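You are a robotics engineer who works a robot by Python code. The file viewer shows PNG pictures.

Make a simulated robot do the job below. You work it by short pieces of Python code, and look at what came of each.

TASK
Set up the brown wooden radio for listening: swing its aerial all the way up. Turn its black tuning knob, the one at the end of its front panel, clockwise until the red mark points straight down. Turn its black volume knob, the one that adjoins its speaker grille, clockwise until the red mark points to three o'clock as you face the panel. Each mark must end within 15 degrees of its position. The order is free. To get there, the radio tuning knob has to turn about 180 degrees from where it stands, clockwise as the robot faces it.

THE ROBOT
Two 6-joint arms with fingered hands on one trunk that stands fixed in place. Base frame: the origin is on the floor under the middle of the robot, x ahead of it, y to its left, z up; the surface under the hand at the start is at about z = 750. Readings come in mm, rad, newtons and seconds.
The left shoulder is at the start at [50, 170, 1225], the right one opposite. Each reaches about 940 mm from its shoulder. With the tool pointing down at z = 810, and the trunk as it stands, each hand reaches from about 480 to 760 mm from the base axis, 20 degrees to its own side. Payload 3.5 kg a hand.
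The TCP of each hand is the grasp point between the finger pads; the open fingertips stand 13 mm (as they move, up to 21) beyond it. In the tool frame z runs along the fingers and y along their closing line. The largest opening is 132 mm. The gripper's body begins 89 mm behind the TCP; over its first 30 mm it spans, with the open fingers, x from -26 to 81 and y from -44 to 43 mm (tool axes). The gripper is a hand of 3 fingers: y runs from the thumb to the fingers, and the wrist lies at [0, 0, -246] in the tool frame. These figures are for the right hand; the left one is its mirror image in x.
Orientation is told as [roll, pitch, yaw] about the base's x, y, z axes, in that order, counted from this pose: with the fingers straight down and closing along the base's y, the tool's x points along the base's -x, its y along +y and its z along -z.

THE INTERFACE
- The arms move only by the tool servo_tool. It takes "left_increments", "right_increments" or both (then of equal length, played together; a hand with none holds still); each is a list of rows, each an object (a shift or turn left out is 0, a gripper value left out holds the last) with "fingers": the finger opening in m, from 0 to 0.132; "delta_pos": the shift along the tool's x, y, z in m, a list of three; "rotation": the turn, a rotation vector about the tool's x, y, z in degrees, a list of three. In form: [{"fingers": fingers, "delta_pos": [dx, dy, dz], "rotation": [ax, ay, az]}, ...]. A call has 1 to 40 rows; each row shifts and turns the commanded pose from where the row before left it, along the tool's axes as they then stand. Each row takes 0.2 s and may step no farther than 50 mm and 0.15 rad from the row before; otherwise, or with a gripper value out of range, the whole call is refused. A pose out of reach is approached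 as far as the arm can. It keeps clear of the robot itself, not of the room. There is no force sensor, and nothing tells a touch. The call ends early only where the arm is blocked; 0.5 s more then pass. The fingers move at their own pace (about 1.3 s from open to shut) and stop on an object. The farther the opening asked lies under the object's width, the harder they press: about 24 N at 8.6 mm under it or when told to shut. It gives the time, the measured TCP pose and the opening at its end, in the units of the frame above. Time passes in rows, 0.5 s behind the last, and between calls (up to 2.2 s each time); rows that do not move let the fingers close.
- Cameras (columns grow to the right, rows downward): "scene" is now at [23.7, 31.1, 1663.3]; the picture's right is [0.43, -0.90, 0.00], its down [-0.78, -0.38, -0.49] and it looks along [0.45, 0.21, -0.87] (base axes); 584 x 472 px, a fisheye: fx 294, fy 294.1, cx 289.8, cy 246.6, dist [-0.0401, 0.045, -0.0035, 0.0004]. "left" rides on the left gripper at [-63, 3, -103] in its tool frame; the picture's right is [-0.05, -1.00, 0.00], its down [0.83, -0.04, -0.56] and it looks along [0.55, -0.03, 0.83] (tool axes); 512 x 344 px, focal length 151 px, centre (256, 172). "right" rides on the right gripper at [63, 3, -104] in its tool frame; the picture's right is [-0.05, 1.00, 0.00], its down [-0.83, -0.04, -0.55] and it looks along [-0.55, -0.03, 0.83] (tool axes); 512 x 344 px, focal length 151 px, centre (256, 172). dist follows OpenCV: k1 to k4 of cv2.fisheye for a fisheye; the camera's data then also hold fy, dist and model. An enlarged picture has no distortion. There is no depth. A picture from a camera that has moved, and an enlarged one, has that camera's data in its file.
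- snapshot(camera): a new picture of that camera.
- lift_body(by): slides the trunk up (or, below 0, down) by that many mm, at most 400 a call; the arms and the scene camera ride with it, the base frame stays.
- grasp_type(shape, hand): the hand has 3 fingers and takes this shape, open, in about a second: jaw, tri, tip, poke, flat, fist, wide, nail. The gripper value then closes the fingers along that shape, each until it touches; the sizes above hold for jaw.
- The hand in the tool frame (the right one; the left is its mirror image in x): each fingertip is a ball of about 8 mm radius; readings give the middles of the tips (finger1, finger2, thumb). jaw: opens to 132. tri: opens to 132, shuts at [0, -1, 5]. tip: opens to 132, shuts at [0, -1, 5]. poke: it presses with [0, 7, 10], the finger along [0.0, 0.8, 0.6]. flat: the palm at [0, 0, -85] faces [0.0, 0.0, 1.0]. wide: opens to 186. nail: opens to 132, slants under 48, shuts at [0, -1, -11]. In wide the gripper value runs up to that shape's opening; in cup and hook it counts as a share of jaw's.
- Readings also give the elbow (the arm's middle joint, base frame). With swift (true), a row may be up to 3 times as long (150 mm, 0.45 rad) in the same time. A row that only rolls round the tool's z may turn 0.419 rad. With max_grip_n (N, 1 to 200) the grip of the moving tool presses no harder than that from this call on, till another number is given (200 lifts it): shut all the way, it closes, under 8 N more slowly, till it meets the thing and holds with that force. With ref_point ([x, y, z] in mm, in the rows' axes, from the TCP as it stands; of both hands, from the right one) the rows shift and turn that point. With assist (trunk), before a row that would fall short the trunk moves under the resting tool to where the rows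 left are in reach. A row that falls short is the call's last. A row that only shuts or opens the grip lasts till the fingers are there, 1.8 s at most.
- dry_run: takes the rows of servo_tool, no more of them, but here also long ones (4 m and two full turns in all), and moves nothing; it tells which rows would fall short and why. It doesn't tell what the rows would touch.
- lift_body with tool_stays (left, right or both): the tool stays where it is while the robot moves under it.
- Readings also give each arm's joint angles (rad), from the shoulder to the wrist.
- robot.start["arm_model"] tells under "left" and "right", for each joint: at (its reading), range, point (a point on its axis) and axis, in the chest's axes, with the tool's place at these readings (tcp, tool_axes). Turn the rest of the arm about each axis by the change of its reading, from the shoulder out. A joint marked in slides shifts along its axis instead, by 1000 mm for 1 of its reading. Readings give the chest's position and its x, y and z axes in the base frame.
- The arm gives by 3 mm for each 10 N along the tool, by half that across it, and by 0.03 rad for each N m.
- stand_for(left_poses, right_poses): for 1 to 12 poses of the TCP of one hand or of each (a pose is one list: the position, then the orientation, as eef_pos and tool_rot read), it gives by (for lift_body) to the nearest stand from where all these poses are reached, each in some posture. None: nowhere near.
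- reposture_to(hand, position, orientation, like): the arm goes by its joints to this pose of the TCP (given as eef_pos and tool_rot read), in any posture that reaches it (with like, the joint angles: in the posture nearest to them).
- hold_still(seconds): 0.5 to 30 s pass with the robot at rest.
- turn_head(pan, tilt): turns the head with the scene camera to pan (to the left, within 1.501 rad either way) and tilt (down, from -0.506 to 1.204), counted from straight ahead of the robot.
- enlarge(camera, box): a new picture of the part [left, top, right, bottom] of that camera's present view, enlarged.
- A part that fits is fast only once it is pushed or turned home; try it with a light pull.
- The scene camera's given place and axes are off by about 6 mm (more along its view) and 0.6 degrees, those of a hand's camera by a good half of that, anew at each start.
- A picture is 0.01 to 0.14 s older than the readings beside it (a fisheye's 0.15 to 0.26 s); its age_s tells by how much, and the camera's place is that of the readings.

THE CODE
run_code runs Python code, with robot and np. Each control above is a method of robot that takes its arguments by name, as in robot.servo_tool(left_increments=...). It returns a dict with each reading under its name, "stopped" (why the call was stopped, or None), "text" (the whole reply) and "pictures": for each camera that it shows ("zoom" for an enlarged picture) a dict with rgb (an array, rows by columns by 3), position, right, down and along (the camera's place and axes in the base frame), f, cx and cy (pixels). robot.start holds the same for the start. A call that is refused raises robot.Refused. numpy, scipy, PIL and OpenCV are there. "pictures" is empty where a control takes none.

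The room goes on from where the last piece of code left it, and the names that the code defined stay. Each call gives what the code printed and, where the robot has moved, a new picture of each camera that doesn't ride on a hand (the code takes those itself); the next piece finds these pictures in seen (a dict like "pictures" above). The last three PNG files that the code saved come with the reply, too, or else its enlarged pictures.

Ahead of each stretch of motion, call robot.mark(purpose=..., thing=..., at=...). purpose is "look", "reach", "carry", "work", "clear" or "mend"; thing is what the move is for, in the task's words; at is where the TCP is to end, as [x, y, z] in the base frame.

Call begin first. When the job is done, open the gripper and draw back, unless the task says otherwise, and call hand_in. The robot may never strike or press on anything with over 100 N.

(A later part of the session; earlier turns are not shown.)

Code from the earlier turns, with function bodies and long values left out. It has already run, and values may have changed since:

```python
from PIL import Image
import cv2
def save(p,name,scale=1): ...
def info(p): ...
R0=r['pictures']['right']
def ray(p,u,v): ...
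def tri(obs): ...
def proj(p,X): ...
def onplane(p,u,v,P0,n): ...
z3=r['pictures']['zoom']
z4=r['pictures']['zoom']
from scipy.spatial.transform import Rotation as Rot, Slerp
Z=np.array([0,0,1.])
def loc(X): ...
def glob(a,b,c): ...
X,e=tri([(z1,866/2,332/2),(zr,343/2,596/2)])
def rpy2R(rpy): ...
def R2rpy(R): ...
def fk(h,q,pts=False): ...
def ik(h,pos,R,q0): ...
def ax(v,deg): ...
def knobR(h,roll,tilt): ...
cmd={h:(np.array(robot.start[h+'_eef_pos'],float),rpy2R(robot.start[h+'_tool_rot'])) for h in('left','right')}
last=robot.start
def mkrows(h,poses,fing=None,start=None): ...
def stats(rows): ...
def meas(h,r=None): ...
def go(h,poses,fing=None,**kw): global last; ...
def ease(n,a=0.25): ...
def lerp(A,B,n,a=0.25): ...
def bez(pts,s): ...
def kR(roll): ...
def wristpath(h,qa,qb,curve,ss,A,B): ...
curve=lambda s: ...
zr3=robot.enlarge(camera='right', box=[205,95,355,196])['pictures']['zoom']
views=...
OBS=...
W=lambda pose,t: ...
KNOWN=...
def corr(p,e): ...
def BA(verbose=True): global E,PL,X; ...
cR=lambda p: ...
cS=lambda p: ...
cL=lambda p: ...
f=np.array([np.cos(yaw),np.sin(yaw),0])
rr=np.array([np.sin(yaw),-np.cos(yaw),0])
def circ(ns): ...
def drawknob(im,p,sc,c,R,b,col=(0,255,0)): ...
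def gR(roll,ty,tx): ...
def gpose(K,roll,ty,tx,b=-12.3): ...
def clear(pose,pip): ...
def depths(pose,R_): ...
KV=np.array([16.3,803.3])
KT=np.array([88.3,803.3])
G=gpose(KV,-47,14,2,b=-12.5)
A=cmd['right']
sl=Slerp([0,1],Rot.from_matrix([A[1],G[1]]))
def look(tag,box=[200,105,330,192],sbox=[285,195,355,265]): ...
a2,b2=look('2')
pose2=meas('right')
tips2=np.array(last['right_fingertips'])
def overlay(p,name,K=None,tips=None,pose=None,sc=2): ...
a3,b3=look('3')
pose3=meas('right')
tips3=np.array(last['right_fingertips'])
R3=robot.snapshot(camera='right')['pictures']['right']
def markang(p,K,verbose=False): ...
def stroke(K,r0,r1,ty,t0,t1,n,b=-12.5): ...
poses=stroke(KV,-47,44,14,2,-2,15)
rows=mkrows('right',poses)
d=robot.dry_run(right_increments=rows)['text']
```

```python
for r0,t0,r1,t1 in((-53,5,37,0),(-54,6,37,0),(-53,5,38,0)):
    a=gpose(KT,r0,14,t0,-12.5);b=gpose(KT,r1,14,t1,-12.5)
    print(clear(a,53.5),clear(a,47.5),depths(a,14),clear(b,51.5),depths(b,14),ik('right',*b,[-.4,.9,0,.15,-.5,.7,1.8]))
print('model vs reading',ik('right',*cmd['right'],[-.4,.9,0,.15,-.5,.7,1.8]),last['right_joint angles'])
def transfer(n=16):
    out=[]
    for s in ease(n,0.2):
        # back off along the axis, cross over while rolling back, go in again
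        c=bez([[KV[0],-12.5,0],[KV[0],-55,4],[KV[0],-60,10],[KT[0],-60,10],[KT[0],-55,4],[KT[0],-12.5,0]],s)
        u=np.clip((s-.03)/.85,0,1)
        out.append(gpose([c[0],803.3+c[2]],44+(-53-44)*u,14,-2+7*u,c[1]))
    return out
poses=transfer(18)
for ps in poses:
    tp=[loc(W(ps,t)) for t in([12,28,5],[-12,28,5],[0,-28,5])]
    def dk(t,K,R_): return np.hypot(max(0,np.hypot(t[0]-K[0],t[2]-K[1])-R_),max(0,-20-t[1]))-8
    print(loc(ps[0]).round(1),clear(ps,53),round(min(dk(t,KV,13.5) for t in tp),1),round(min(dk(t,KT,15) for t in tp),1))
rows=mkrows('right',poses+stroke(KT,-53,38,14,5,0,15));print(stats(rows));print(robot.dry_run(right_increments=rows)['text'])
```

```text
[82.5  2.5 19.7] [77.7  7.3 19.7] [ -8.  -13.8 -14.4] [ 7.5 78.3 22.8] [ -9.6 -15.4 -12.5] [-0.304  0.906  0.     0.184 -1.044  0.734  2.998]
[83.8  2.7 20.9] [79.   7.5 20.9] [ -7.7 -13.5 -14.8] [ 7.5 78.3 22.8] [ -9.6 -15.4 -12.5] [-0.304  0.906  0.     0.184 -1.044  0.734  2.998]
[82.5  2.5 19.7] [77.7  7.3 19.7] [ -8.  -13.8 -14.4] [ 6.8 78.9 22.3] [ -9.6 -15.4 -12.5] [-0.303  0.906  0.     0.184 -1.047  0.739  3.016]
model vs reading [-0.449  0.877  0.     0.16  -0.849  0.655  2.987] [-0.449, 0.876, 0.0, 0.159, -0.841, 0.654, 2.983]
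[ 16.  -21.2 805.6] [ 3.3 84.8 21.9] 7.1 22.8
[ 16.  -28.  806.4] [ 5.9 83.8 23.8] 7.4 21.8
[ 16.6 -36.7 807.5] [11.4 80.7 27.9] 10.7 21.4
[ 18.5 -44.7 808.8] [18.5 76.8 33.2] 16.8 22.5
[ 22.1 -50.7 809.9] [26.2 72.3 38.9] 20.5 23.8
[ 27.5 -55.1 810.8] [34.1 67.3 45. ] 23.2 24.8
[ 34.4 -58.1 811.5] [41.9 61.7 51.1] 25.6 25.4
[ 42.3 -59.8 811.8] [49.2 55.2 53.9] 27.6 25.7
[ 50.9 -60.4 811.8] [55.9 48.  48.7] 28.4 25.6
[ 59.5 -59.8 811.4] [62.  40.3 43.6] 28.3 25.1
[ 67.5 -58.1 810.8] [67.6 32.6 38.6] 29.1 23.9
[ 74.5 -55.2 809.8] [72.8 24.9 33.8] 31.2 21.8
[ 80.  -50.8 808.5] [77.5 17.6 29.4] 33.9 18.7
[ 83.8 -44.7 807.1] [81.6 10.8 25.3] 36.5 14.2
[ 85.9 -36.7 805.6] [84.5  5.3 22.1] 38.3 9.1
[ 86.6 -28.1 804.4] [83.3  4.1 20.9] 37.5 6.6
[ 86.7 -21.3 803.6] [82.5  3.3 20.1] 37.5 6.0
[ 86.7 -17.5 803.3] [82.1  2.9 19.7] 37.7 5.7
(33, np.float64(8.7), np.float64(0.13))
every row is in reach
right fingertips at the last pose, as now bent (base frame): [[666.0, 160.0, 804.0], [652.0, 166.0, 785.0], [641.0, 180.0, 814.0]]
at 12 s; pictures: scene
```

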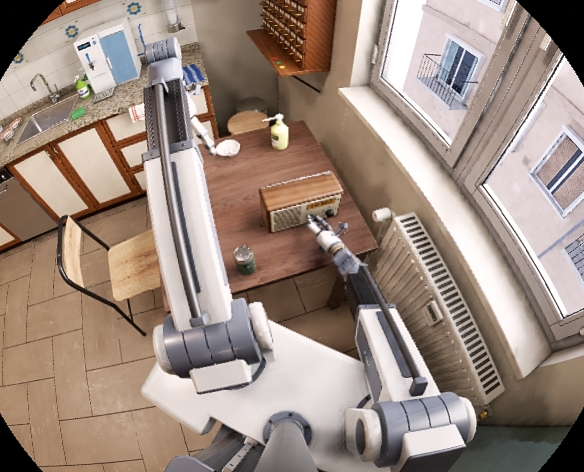

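```python
robot.mark(purpose='clear',thing='volume knob',at=poses[3][0].round(0).tolist())
r=go('right',[cmd['right']],32)
poses[-1]=gpose(KT,-53,14,5,-12.9)
robot.mark(purpose='reach',thing='tuning knob',at=poses[-1][0].round(0).tolist())
r=go('right',poses,[None]*4+[38]*(len(poses)-4))
a5,b5=look('5');pose5=meas('right');tips5=np.array(last['right_fingertips'])
overlay(cR(a5),'r_5.png',tips=tips5,pose=pose5)
print(markang(cR(a5),KT),markang(cS(b5),KT),markang(cS(b5),KV))
```

```text
stopped None t 13.1 loc [ 15.8 -18.2 804.2] err(loc) [-0.2 -0.9 -1.1] rot err [-0.07 -0.   -0.15]
 width 30.7 tips [[11.8, 23.6, 6.0], [-11.9, 24.3, 6.8], [-0.6, -24.5, 4.2]] q [-0.45, 0.878, 0.0, 0.159, -0.841, 0.651, 2.983] chest [1.4, 1.5, 1223.9]
stopped None t 17.2 loc [ 86.6 -18.5 804.2] err(loc) [-0.1 -0.7  0.9] rot err [ 0.08  0.1  -0.05]
 width 36.4 tips [[11.6, 25.9, 4.9], [-12.2, 26.9, 5.7], [-0.5, -28.2, 3.9]] q [-0.449, 0.881, 0.0, 0.157, -0.396, 0.503, 0.932] chest [1.2, 1.2, 1224.0]
{'n': 496, 'centroid': array([0.7, 6.2]), 'ang_c': np.float64(6.6), 'ang_axis': np.float64(-0.9), 'size': array([ 2.6, 12. ])} {'n': 17, 'centroid': array([ 0.1, 10.1]), 'ang_c': np.float64(0.6), 'ang_axis': np.float64(-3.5), 'size': array([ 1.8, 12.4])} {'n': 84, 'centroid': array([7. , 0.4]), 'ang_c': np.float64(86.6), 'ang_axis': np.float64(94.4), 'size': array([ 3.7, 10.4])}
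at 17 s; pictures: scene, s_5.png, r_5.png
```

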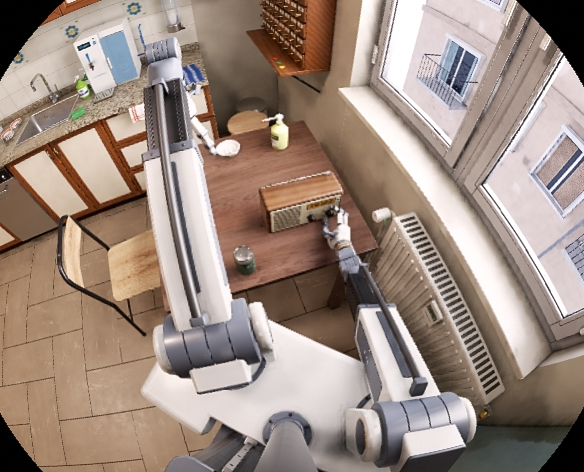

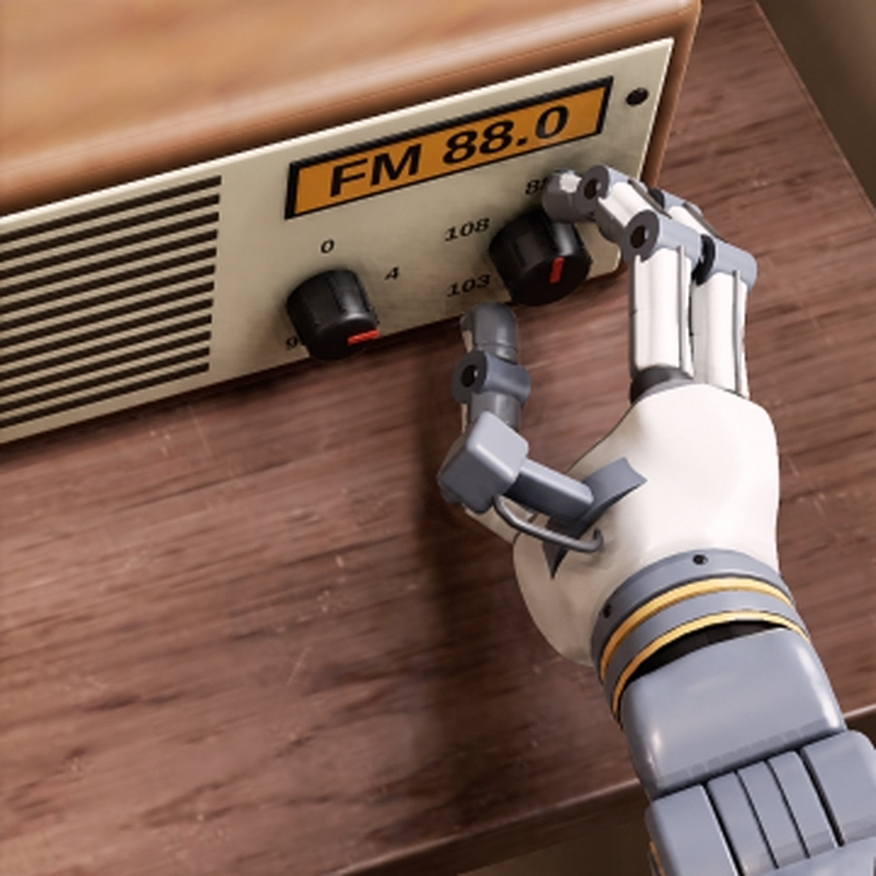

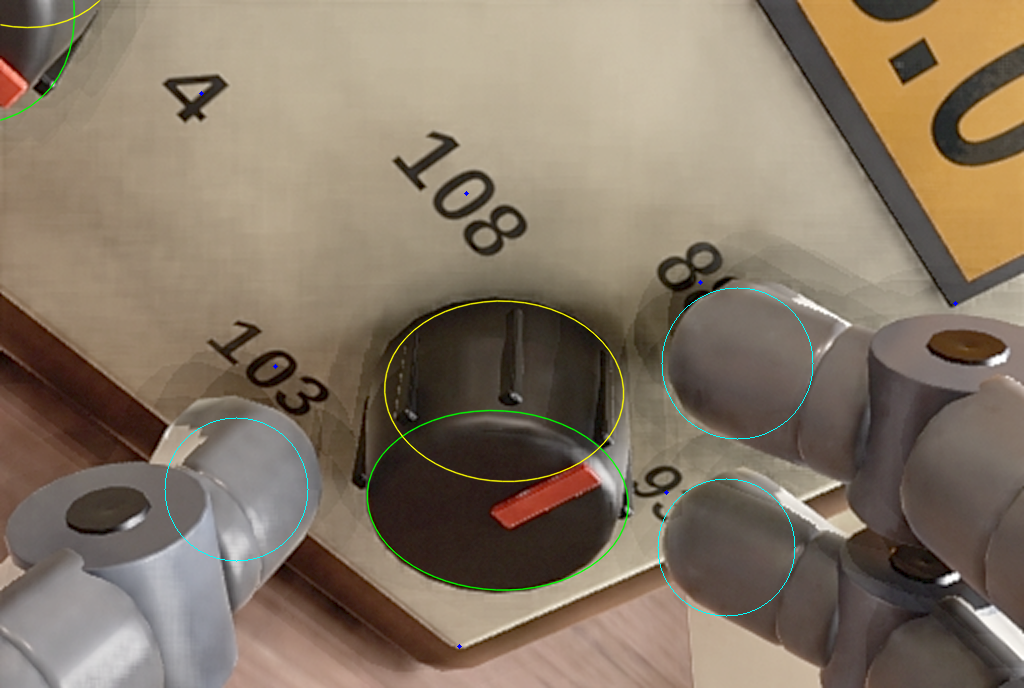

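```python
poses=stroke(KT,-53,37,14,5,0,15,b=-12.6)
robot.mark(purpose='work',thing='tuning knob',at=poses[-1][0].round(0).tolist())
r=go('right',[cmd['right']]+poses,[0]+[None]*len(poses),max_grip_n=12)
a6,b6=look('6');pose6=meas('right');tips6=np.array(last['right_fingertips'])
overlay(cR(a6),'r_6.png',tips=tips6,pose=pose6)
print(markang(cR(a6),KT),markang(cS(b6),KT),markang(cS(b6),KV))
```

```text
stopped None t 21.2 loc [ 87.7 -17.3 805.4] err(loc) [-0.2  0.1  0.3] rot err [0.2  0.2  0.25]
 width 20.6 tips [[11.8, 17.0, 5.6], [-12.1, 17.8, 5.6], [0.6, -17.5, 2.8]] q [-0.3, 0.908, 0.0, 0.183, -1.054, 0.74, 3.007] chest [1.7, 1.1, 1223.9]
{'n': 693, 'centroid': array([ 7.8, -0. ]), 'ang_c': np.float64(90.1), 'ang_axis': np.float64(87.0), 'size': array([ 3.5, 12.2])} {'n': 71, 'centroid': array([7.8, 0.8]), 'ang_c': np.float64(84.0), 'ang_axis': np.float64(87.3), 'size': array([ 3. , 11.1])} {'n': 73, 'centroid': array([6.9, 0.2]), 'ang_c': np.float64(88.2), 'ang_axis': np.float64(93.7), 'size': array([ 3.3, 10.3])}
at 21 s; pictures: scene, s_6.png, r_6.png
```

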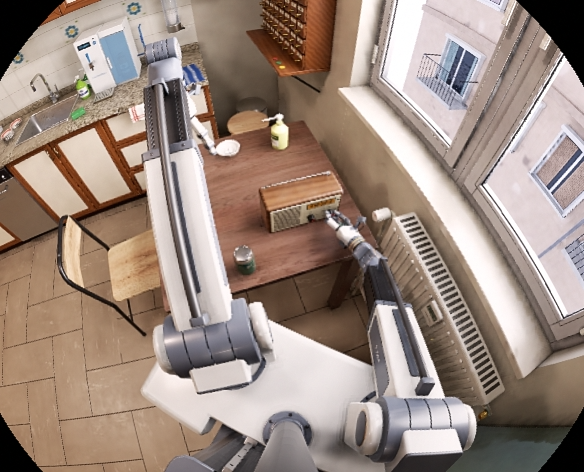

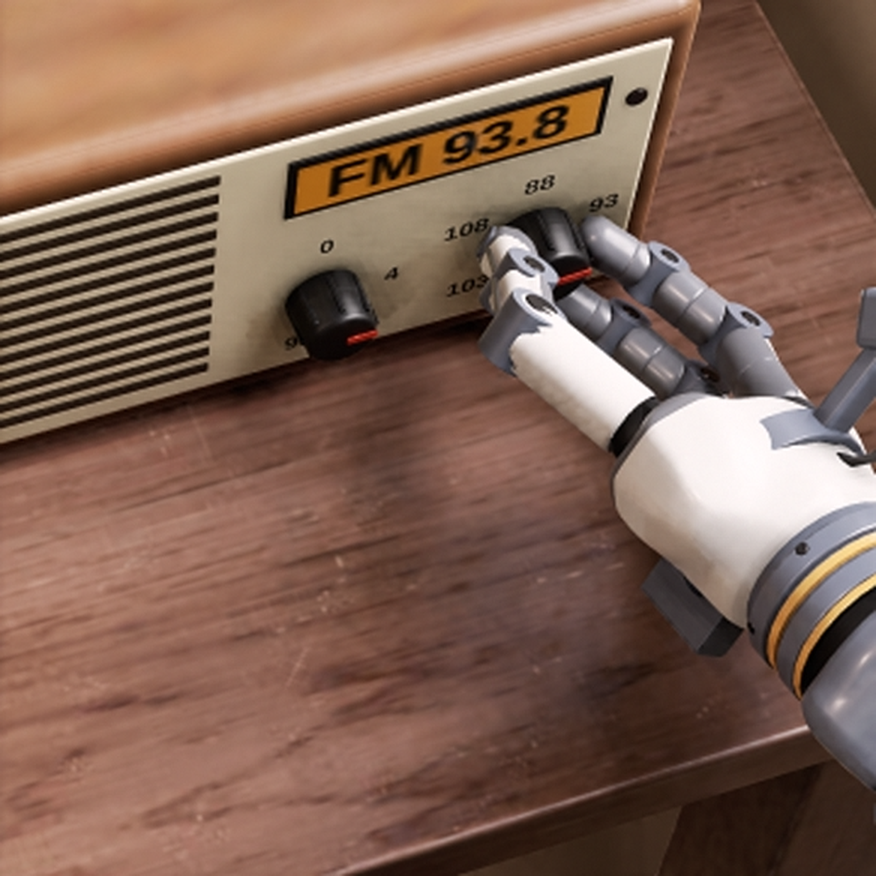

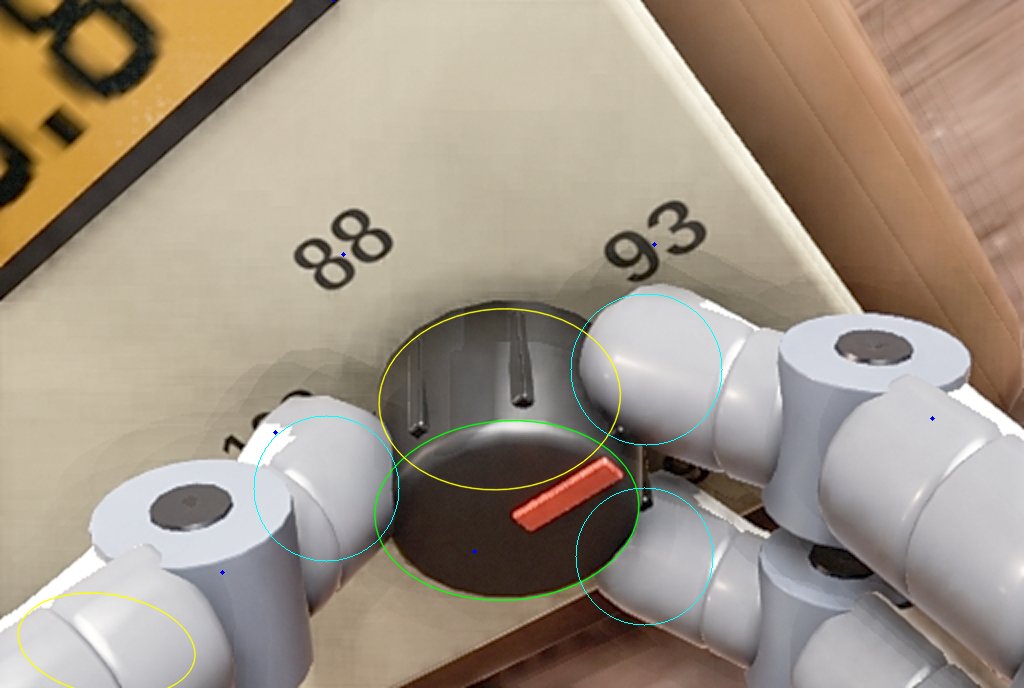

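```python
back=stroke(KT,37,-54.5,14,0,5.5,14,b=-12.9)
print(clear(back[-1],52.5),stats(mkrows('right',back)))
robot.mark(purpose='reach',thing='tuning knob',at=back[-1][0].round(0).tolist())
r=go('right',[cmd['right']]+back,[36.5]+[None]*len(back))
a7,b7=look('7');print(markang(cR(a7),KT),markang(cS(b7),KT))
if r['stopped'] is None:
    poses=stroke(KT,-54.5,37,14,5.5,0,15,b=-12.6)
    robot.mark(purpose='work',thing='tuning knob',at=poses[-1][0].round(0).tolist())
    r=go('right',[cmd['right']]+poses,[0]+[None]*len(poses),max_grip_n=12)
    a8,b8=look('8');pose8=meas('right');tips8=np.array(last['right_fingertips'])
    overlay(cR(a8),'r_8.png',tips=tips8,pose=pose8)
    print(markang(cR(a8),KT),markang(cS(b8),KT),markang(cS(b8),KV))
```

```text
[82.9  2.8 20. ] (14, np.float64(0.3), np.float64(0.139))
stopped None t 25.5 loc [ 86.3 -18.  802.1] err(loc) [-0.5 -0.2 -1.1] rot err [ 0.16  0.09 -0.12]
 width 37.7 tips [[11.7, 26.2, 5.1], [-11.9, 26.7, 4.6], [-0.1, -27.1, 3.8]] q [-0.45, 0.881, 0.0, 0.159, -0.386, 0.501, 0.897] chest [1.2, 1.1, 1223.9]
{'n': 314, 'centroid': array([ 8. , -0.8]), 'ang_c': np.float64(95.8), 'ang_axis': np.float64(88.5), 'size': array([ 3.1, 13.4])} {'n': 50, 'centroid': array([6.7, 0.3]), 'ang_c': np.float64(87.8), 'ang_axis': np.float64(90.2), 'size': array([ 2.6, 11. ])}
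stopped None t 29.8 loc [ 87.6 -17.  804.3] err(loc) [-0.3  0.5 -0.8] rot err [-0.04  0.11  0.03]
 width 20.9 tips [[12.4, 16.9, 5.3], [-11.6, 18.0, 5.4], [0.0, -17.4, 3.1]] q [-0.304, 0.908, 0.0, 0.183, -1.047, 0.735, 3.0] chest [1.5, 1.0, 1224.0]
{'n': 557, 'centroid': array([ 0.6, -8.4]), 'ang_c': np.float64(176.0), 'ang_axis': np.float64(176.9), 'size': array([ 3.3, 12.5])} {'n': 32, 'centroid': array([ 1.1, -7. ]), 'ang_c': np.float64(171.0), 'ang_axis': np.float64(177.1), 'size': array([1.9, 9.1])} {'n': 69, 'centroid': array([6.8, 0.3]), 'ang_c': np.float64(87.1), 'ang_axis': np.float64(90.9), 'size': array([ 3.2, 10.1])}
at 30 s; pictures: scene, s_7.png, s_8.png, r_8.png
```

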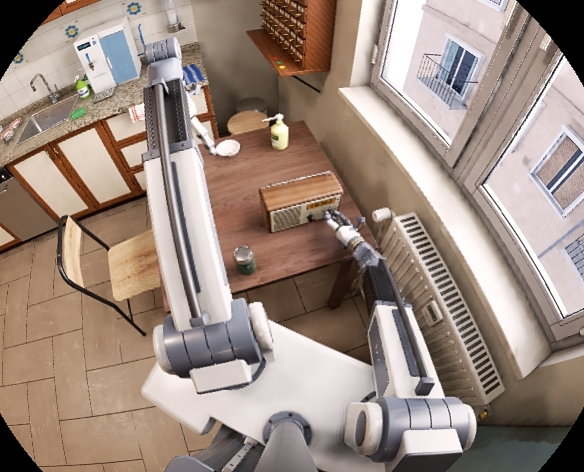

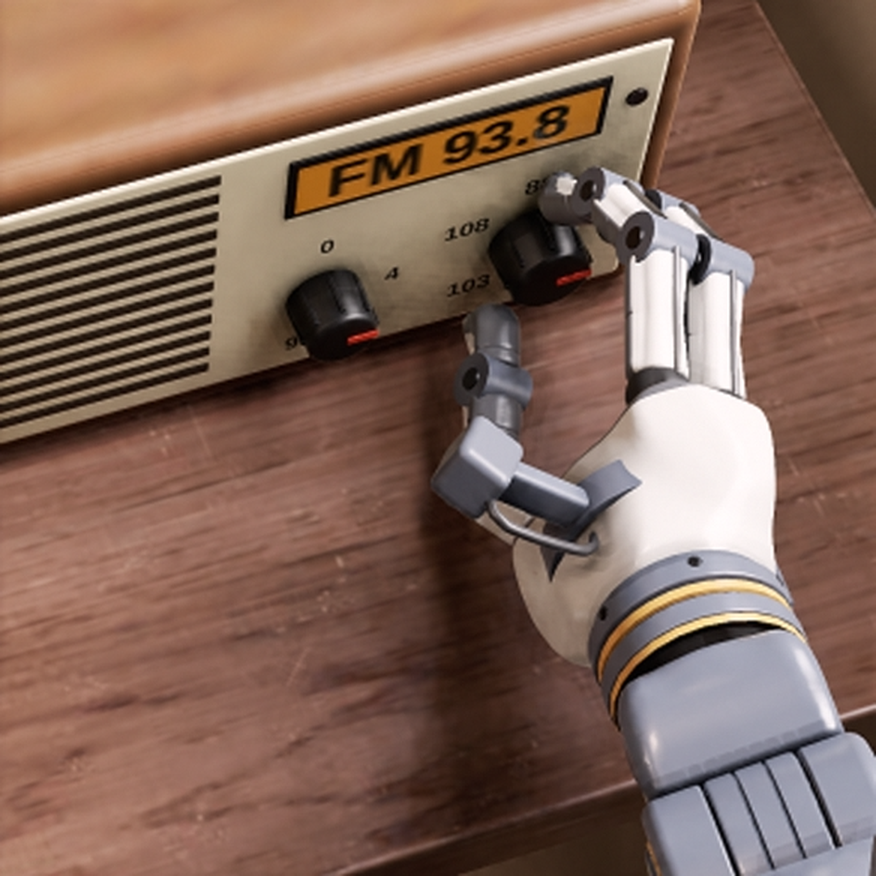

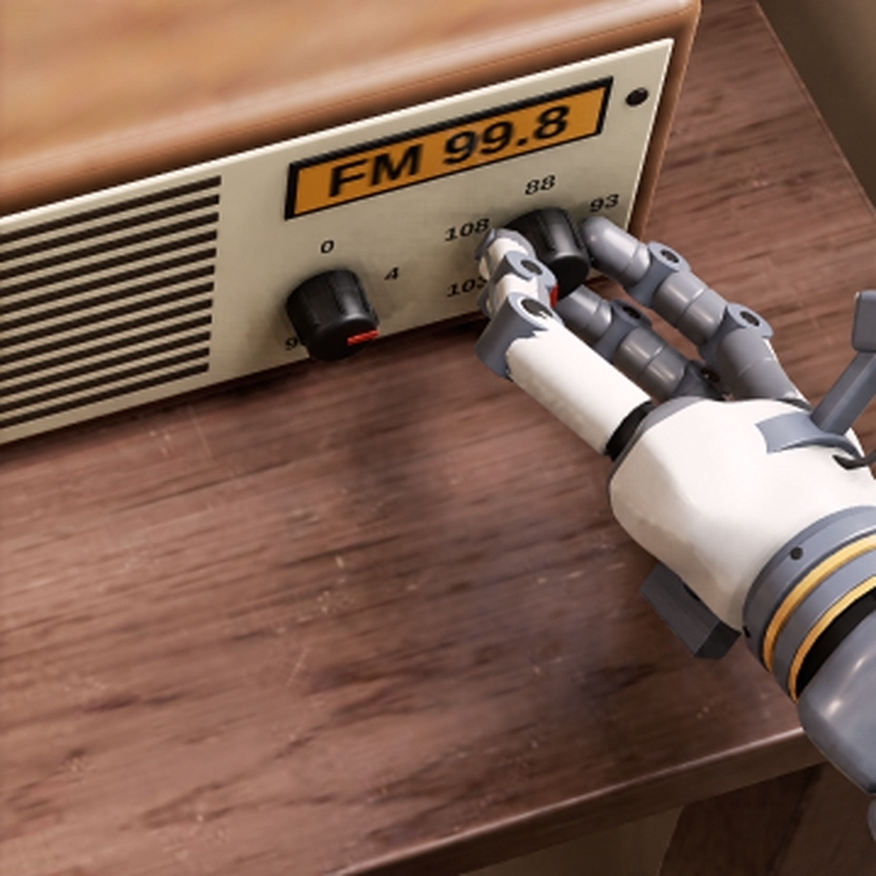

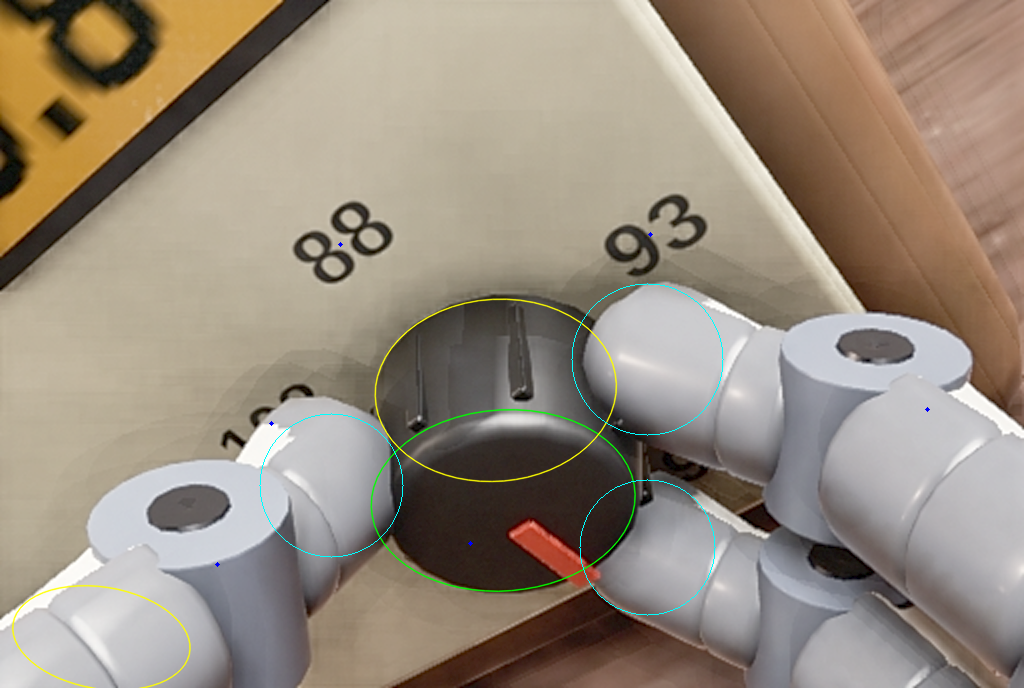

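```python
A=cmd['right'];B=(glob(88,-135,850),gR(10,18,0));sl=Slerp([0,1],Rot.from_matrix([A[1],B[1]]))
poses=[(bez([A[0],A[0]-55*f+3*Z,B[0]],s),sl(float(np.clip((s-.1)/.9,0,1))).as_matrix()) for s in ease(9,0.3)]
print(stats(mkrows('right',poses)),ik('right',*B,[-.4,.9,0,.15,-.5,.7,1.8]))
robot.mark(purpose='clear',thing='tuning knob',at=B[0].round(0).tolist())
r=go('right',[A]+poses,[36]+[None]*4+[60]*5)
a9,b9=look('9',box=[170,40,400,195],sbox=[250,155,355,245])
print(markang(cR(a9),KT),markang(cR(a9),KV),markang(cS(b9),KT),markang(cS(b9),KV),sep='\n')
PIV=X['apiv'].copy();TIP=X['atip'].copy()
def apose(th,phi,d=190,zoff=2.5):
    R0_=np.column_stack([-rr,f,-Z])
    Rs=ax(f,th);R=Rs@ax(rr,phi)@R0_
    return (PIV+Rs@(-rr*d)-R@np.array([0,-.4,zoff]),R)
q=np.array(last['left_joint angles'])
for th,phi in((0,8),(15,15),(30,27),(45,40),(60,52),(75,65),(90,75)):
    ps=apose(th,phi);q=ik('left',*ps,q);print(th,phi,loc(ps[0]).round(0),'wrist',loc(W(ps,[0,0,-246])).round(0),q)
print('sill',loc(tri([(cS(z4),22/1.5,567/1.5),(cR(R0),672/2,500/2)])[0]))
```

```text
(9, np.float64(19.4), np.float64(0.075)) [-0.216  0.884  0.     0.053 -1.145  0.661  2.587]
stopped None t 33.0 loc [  88.7 -134.6  849.8] err(loc) [ 0.7  0.4 -0.2] rot err [-0.1  -0.04 -0.06]
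 width 59.2 tips [[11.7, 38.2, 5.3], [-12.6, 37.9, 5.5], [0.1, -38.9, 4.8]] q [-0.216, 0.887, 0.0, 0.052, -1.147, 0.658, 2.588] chest [1.3, 1.3, 1224.0]
{'n': 61, 'centroid': array([ 1.2, -8. ]), 'ang_c': np.float64(171.4), 'ang_axis': np.float64(178.8), 'size': array([ 3. , 12.8])}
{'n': 54, 'centroid': array([ 7.1, -0.6]), 'ang_c': np.float64(95.2), 'ang_axis': np.float64(91.2), 'size': array([ 3.4, 10.5])}
{'n': 43, 'centroid': array([ 0.7, -7.7]), 'ang_c': np.float64(174.5), 'ang_axis': np.float64(176.1), 'size': array([ 2.9, 14. ])}
{'n': 47, 'centroid': array([ 6.8, -0. ]), 'ang_c': np.float64(90.3), 'ang_axis': np.float64(93.9), 'size': array([ 4.2, 10.4])}
0 8 [-75.  85. 919.] wrist [ -75.   51. 1163.] [ 0.293  1.46   0.     0.137 -0.068 -1.338  0.505]
15 15 [-68.  85. 969.] wrist [  -6.   21. 1198.] [ 0.16   1.524  0.     0.145 -0.364 -1.464  0.62 ]
30 27 [ -48.   84. 1014.] wrist [  62.  -28. 1204.] [ 0.014  1.535  0.     0.151 -0.69  -1.529  0.672]
45 40 [ -17.   84. 1053.] wrist [ 116.  -75. 1186.] [-0.11   1.504  0.     0.161 -0.998 -1.557  0.641]
60 52 [  22.   83. 1082.] wrist [ 153. -111. 1158.] [-0.198  1.458  0.     0.172 -1.259 -1.544  0.537]
75 65 [  68.   83. 1101.] wrist [ 168. -140. 1128.] [-0.254  1.407  0.     0.173 -1.48  -1.447  0.391]
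90 75 [ 116.   83. 1107.] wrist [ 180. -155. 1107.] [-0.286  1.373  0.     0.18  -1.618 -1.339  0.203]
sill [374.074 562.501 963.627]
at 33 s; pictures: scene, r_9.png, s_9.png
```

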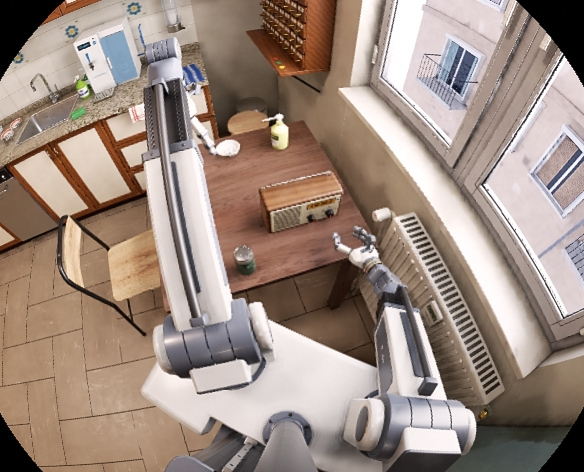

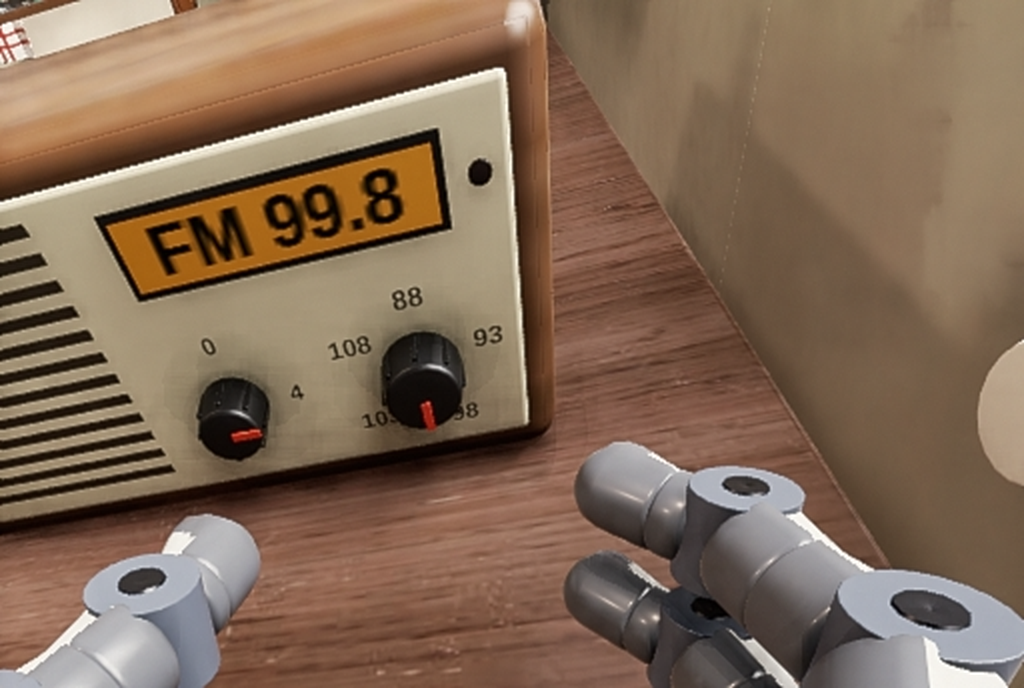

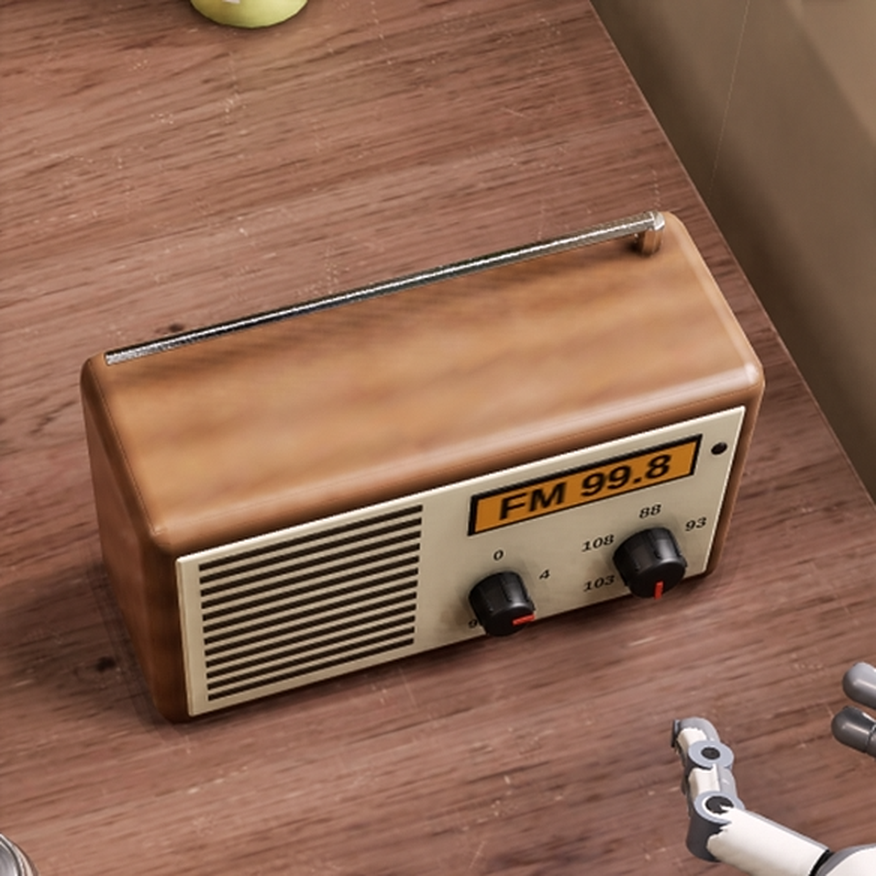

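```python
lp=np.mean([robot.start['left_eef_pos'],last['left_eef_pos'],r['left_eef_pos']],0);print(robot.start['left_eef_pos'],last['left_eef_pos'],last['left_tool_rot'])
cmd['left']=(lp,rpy2R([0,0,0]))
A=cmd['left'];GA=apose(0,8);B=(GA[0]-42*GA[1][:,2],GA[1]);sl=Slerp([0,1],Rot.from_matrix([A[1],B[1]]))
poses=[(bez([A[0],B[0]+np.array([-25,10,110]),B[0]],s),sl(min(1,s*1.1)).as_matrix()) for s in ease(14,0.25)]
rows=mkrows('left',poses);print(stats(rows))
test=poses+[GA]+[apose(th,8+52*th/90) for th in range(10,91,10)]
d=robot.dry_run(left_increments=mkrows('left',test))['text'];print(d)
if d.startswith('every row'):
    robot.mark(purpose='reach',thing='aerial',at=GA[0].round(0).tolist())
    r=go('left',poses,[132-(132-26)*min(1,(i+1)/10) for i in range(len(poses))])
    poseL1=meas('left');tipsL1=np.array(last['left_fingertips'])
    L1=robot.snapshot(camera='left')['pictures']['left'];save(L1,'L1.png',2)
    zl1=robot.enlarge(camera='left', box=[180,100,330,200])['pictures']['zoom'];save(zl1,'zl1.png',2)
    zs1=robot.enlarge(camera='scene', box=[245,135,350,240])['pictures']['zoom'];save(zs1,'zs1.png',2)
```

```text
[410.2, 498.9, 1207.5] [409.9, 497.7, 1207.6] [-0.001, 0.001, 0.002]
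(14, np.float64(38.6), np.float64(0.076))
every row is in reach
left fingertips at the last pose, as now bent (base frame): [[812.0, 203.0, 1096.0], [812.0, 203.0, 1120.0], [667.0, 241.0, 1108.0]]
stopped None t 36.9 loc [-75.8  77.4 961.2] err(loc) [-1.1 -1.8  0.1] rot err [ 0.1  -0.18  0.03]
 width 24.6 tips [[-11.9, 21.3, 4.9], [11.9, 21.9, 4.7], [0.3, -21.6, 4.9]] q [0.29, 1.538, 0.0, 0.126, -0.068, -1.408, 0.504] chest [1.6, 1.0, 1224.0]
at 37 s; pictures: scene, L1.png, zl1.png, zs1.png
```

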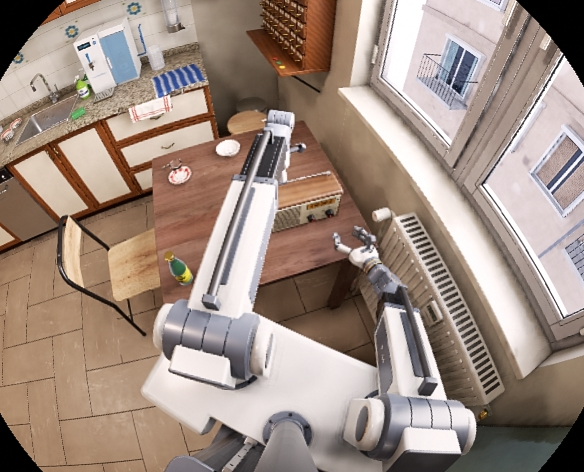

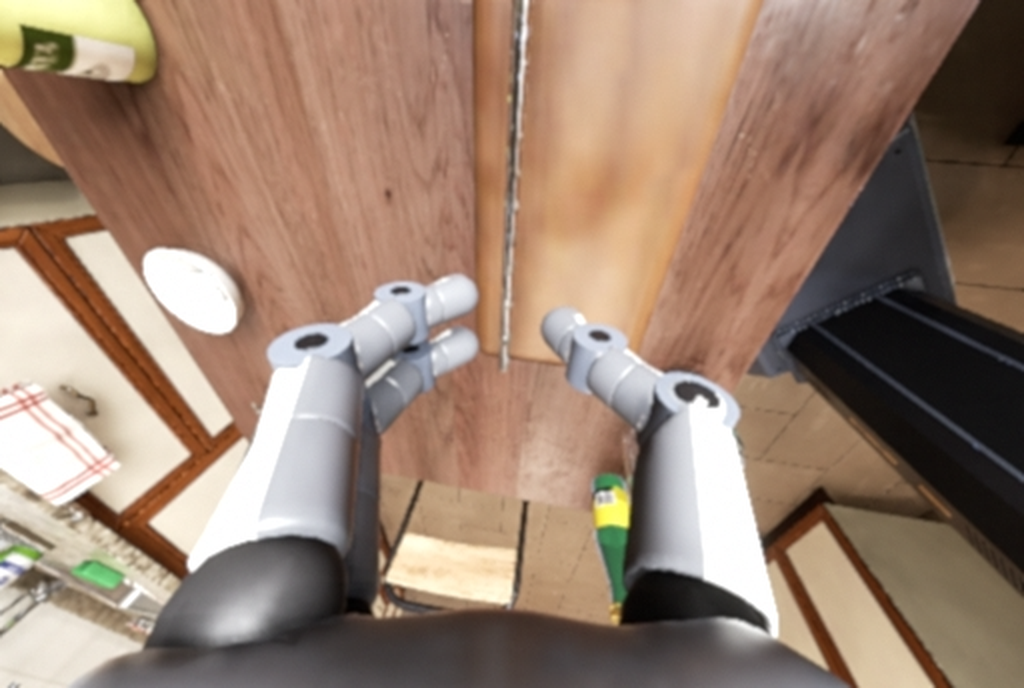

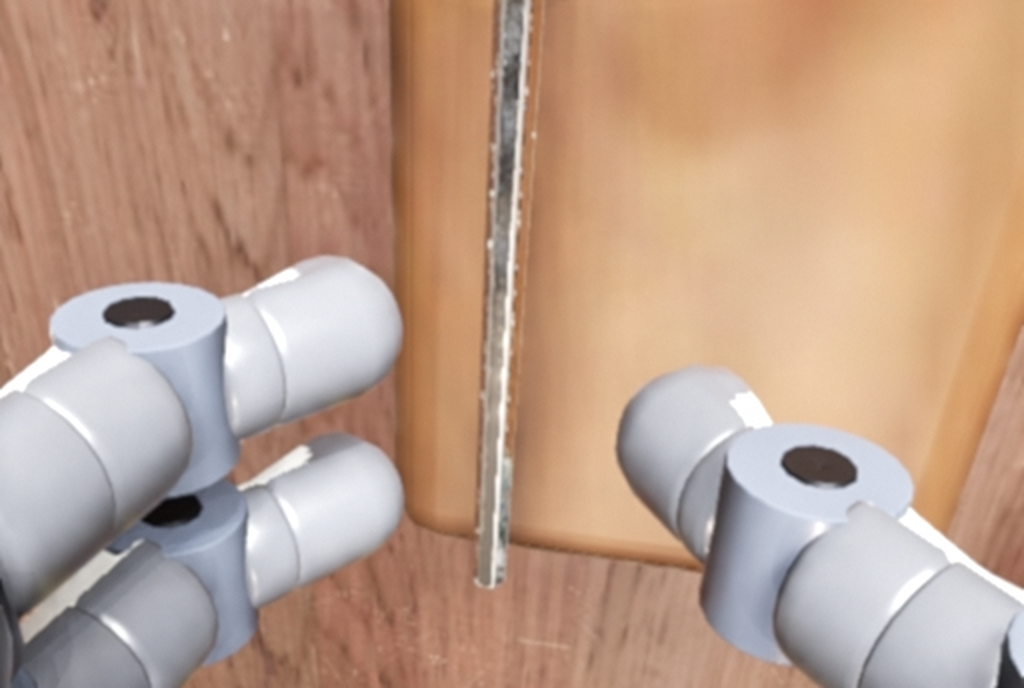

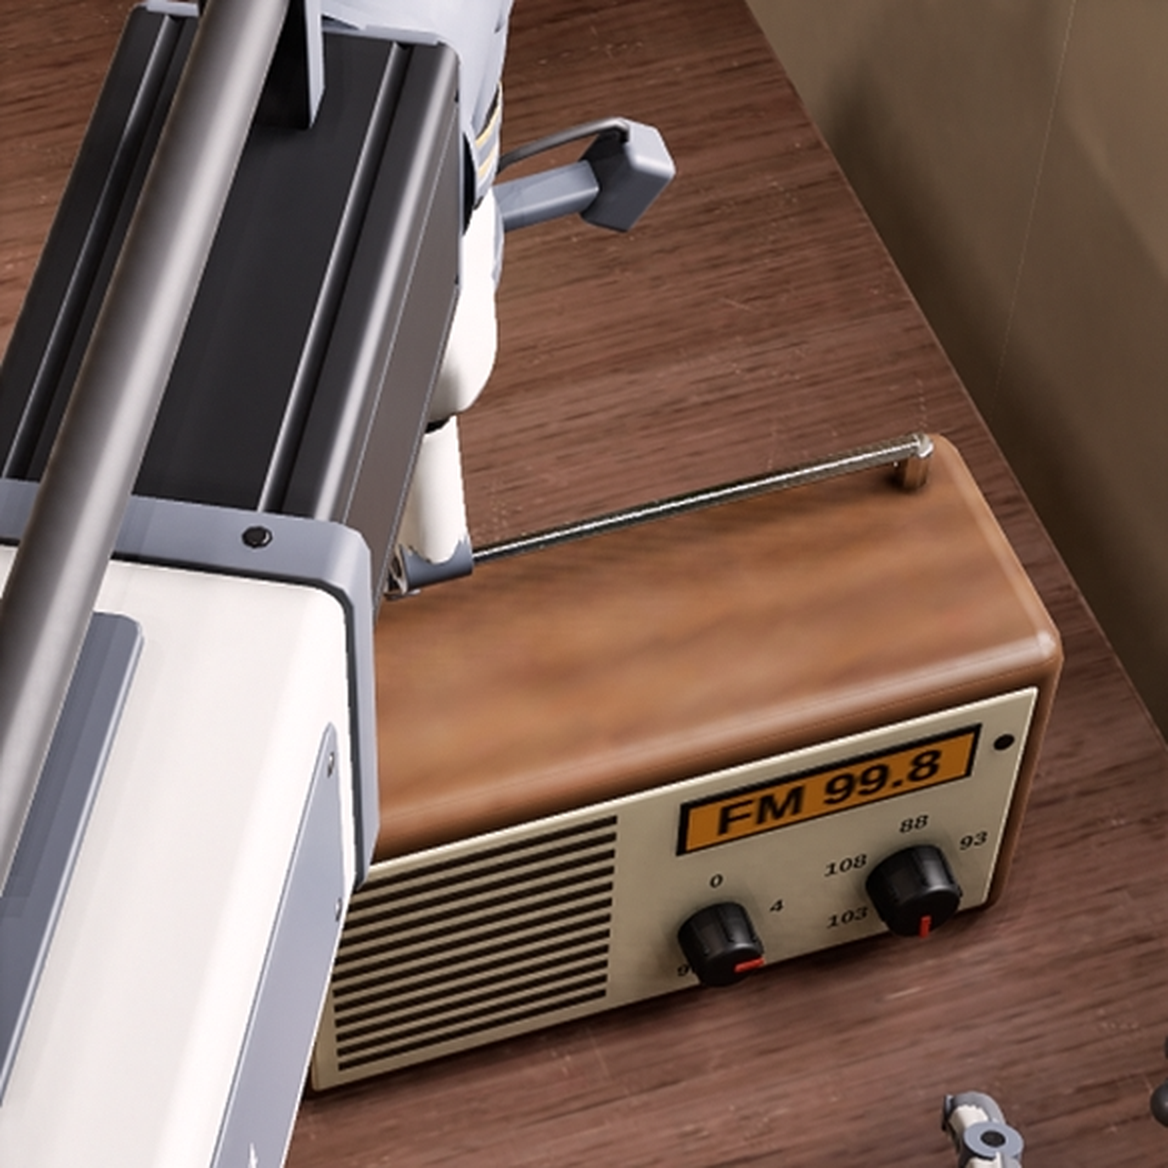

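```python
R9=robot.snapshot(camera='right')['pictures']['right'];save(R9,'R9.png',2)
views.update({'L1':(L1,'l',2),'zl1':(zl1,'l',2),'zs1':(zs1,'s',None),'a9':(a9,'r',3),'a5':(a5,'r',4),'a6':(a6,'r',5)})
OBS['atip'].append(('zl1',490,575));OBS['knot2'].append(('L1',388,193));OBS['apiv'].append(('zs1',923,449))
for n,u,v in(('L0',209,347),('L4',297,393),('L88',408,298),('L93',488,336),('L108',350,348),('led',480,172),('dTL',94,217),('dTR',439,129),('dBL',138,301),('dBR',452,230),('pTR',504,68),('pBR',529,424),('gBR',174,469)): OBS[n].append(('a9',u,v))
for n,u,v in(('L4',196,96),('L108',462,193),('L103',268,368),('dBR',955,304)): OBS[n].append(('a5',u,v))
for n,u,v in(('L88',344,249),('L93',656,241)): OBS[n].append(('a6',u,v))
KNOWN+= [(W(poseL1,[-12,21.4,4.8]),[('zl1',333,327)]),(W(poseL1,[12,21.6,4.8]),[('zl1',341,497)]),(W(poseL1,[0,-21.8,4.6]),[('zl1',683,434)])]
BA(False)
for n in('atip','apiv','pTL','pTR','L88','knot','knot2'): print(n,loc(X[n]).round(1))
p=cL(zl1);im=cv2.resize(p['rgb'],None,fx=2,fy=2,interpolation=cv2.INTER_CUBIC)
for s in np.linspace(0,.6,13):
    u=proj(p,X['atip']+(X['apiv']-X['atip'])*s)*2;cv2.circle(im,(int(u[0]),int(u[1])),3,(255,0,0),-1)
for t in tipsL1:
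    Xw=W(poseL1,t);u=proj(p,Xw)*2;cv2.circle(im,(int(u[0]),int(u[1])),int(16*p['f']/((Xw-p['position'])@p['along'])),(0,160,255),1)
Image.fromarray(im).save('ovl.png')
print(robot.dry_run(left_increments=[{'delta_pos':[0,0,0]}])['text'],[W(cmd['left'],t).round(1) for t in tipsL1],[W(poseL1,t).round(1) for t in tipsL1])
print(poseL1[1].T@(L1['position']-poseL1[0]))
```

```text
{'s': array([ 0.807, -2.335,  5.686, -0.002,  0.001, -0.01 ]), 'r': array([-5.298, -1.09 , -4.914,  0.001,  0.001, -0.001]), 'l': array([ 1.85 ,  0.211, -1.425, -0.008, -0.005, -0.008])} 44.98471521484596 0.2872233414332379 [[-0.177 -0.044  0.034 -0.    -0.001 -0.001]
 [-0.009  0.064 -0.055 -0.001  0.     0.   ]
 [ 0.176 -0.012 -0.068 -0.     0.     0.   ]
 [-0.356 -0.186 -0.101  0.001 -0.002 -0.001]
 [ 0.219  0.06   0.114 -0.     0.001  0.   ]
 [ 0.065  0.084  0.008 -0.     0.     0.   ]]
atip [-129.9   85.1  919. ]
apiv [115.9  84.7 916.2]
pTL [-127.2    0.6  887.3]
pTR [125.5   0.7 885.7]
L88 [ 88.9   0.  829.7]
knot [-154.2   49.   754.7]
knot2 [-63.1 234.5 753.5]
every row is in reach
left fingertips at the last pose, as now bent (base frame): [[624.0, 357.0, 960.0], [607.0, 374.0, 960.0], [586.0, 335.0, 955.0]] [array([624.3, 357.5, 959.2]), array([607.9, 374.7, 959.5]), array([585.7, 336. , 953.2])] [array([622.3, 357. , 959.4]), array([605.9, 374.2, 959.7]), array([583.7, 335.6, 953.3])]
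[ -63.233    3.777 -103.758]
at 37 s; pictures: scene, R9.png, ovl.png
```

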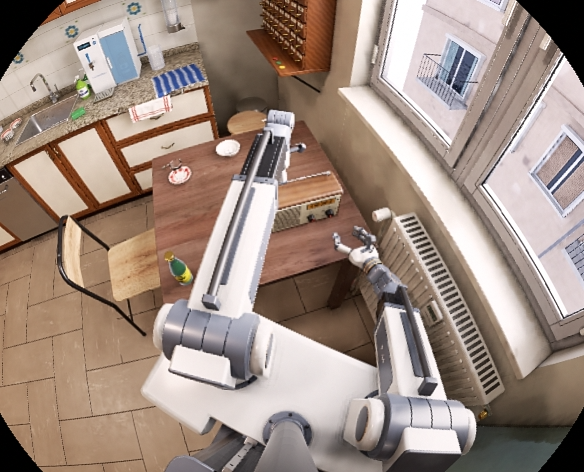

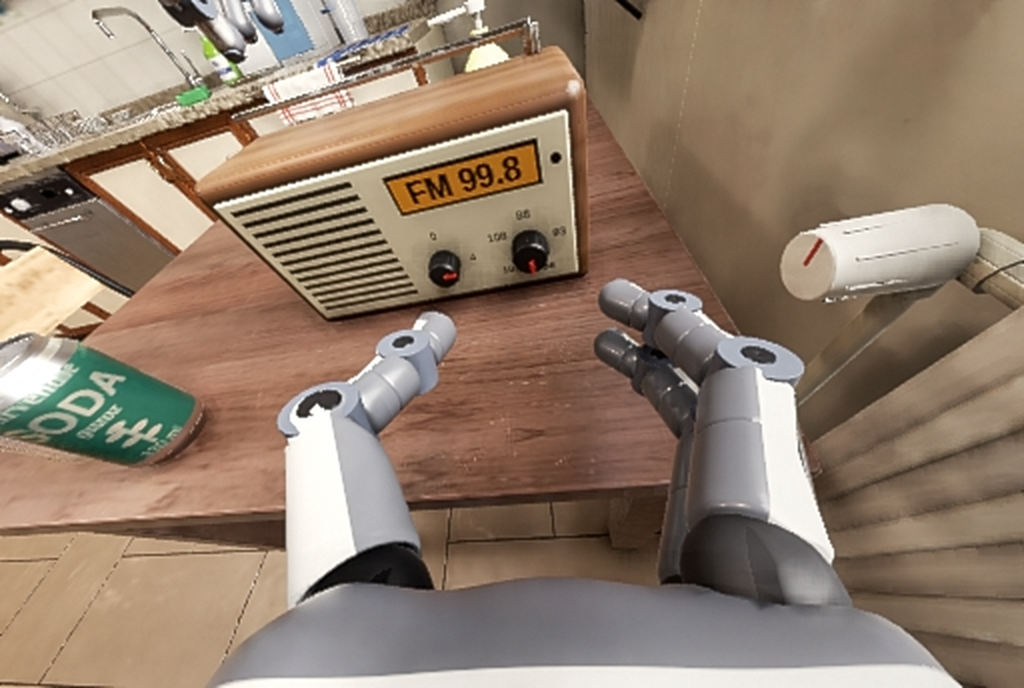

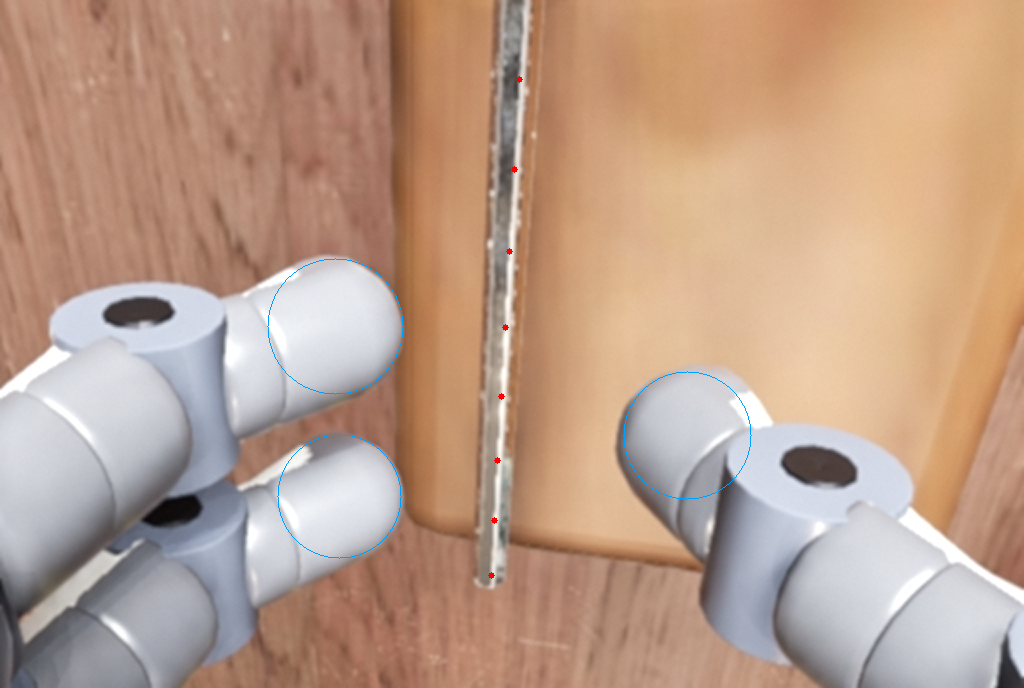

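```python
pts=[onplane(cL(zl1),u/2,v/2,[0,0,918.2],Z) for u,v in((513,30),(503,250),(496,430),(491,560))]
print([loc(p).round(1) for p in pts])
off=cmd['left'][0]-poseL1[0];print('cmd-reading',off@rr,off@f,off[2])
bro=np.mean([loc(p)[1] for p in pts])+0.75*(off@f)
PIV=glob(115.9+0.5*(off@rr),bro,917.0);print(loc(PIV))
TH0=0.4
GA=apose(TH0,8);poses=lerp(cmd['left'],GA,5,0.4)
r=go('left',poses)
poseL2=meas('left');tipsL2=np.array(last['left_fingertips'])
def lookA(tag):
    a=robot.enlarge(camera='left', box=[195,115,315,196])['pictures']['zoom'];save(a,f'l_{tag}.png',2);return a
zl2=lookA('2')
zr10=robot.enlarge(camera='right', box=[85,0,205,81])['pictures']['zoom']
p=cR(zr10);im=cv2.resize(p['rgb'],None,fx=2,fy=2,interpolation=cv2.INTER_CUBIC)
for s in np.linspace(0,.6,13):
    u=proj(p,X['atip']+(X['apiv']-X['atip'])*s)*2;cv2.circle(im,(int(u[0]),int(u[1])),3,(255,0,0),-1)
for t in tipsL2:
    Xw=W(poseL2,t);u=proj(p,Xw)*2;cv2.circle(im,(int(u[0]),int(u[1])),int(16*p['f']/((Xw-p['position'])@p['along'])),(0,255,0),1)
Image.fromarray(im).save('ovr.png')
```

```text
[array([-37.6,  86.2, 918.2]), array([-68.3,  86.1, 918.2]), array([-99.6,  85.8, 918.2]), array([-126.9,   85.5,  918.2])]
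cmd-reading 1.1249666325093053 1.7636417075808353 -0.13699248963825994
[116.462  87.209 917.   ]
stopped None t 38.3 loc [-73.4  88.  920.1] err(loc) [ 0.1  0.7 -0.8] rot err [ 0.26 -0.26  0.09]
 width 24.6 tips [[-11.9, 21.3, 4.9], [11.9, 21.9, 4.7], [0.3, -21.6, 4.9]] q [0.29, 1.464, 0.0, 0.14, -0.077, -1.34, 0.51] chest [1.6, 1.0, 1224.0]
at 38 s; pictures: scene, l_2.png, ovr.png
```

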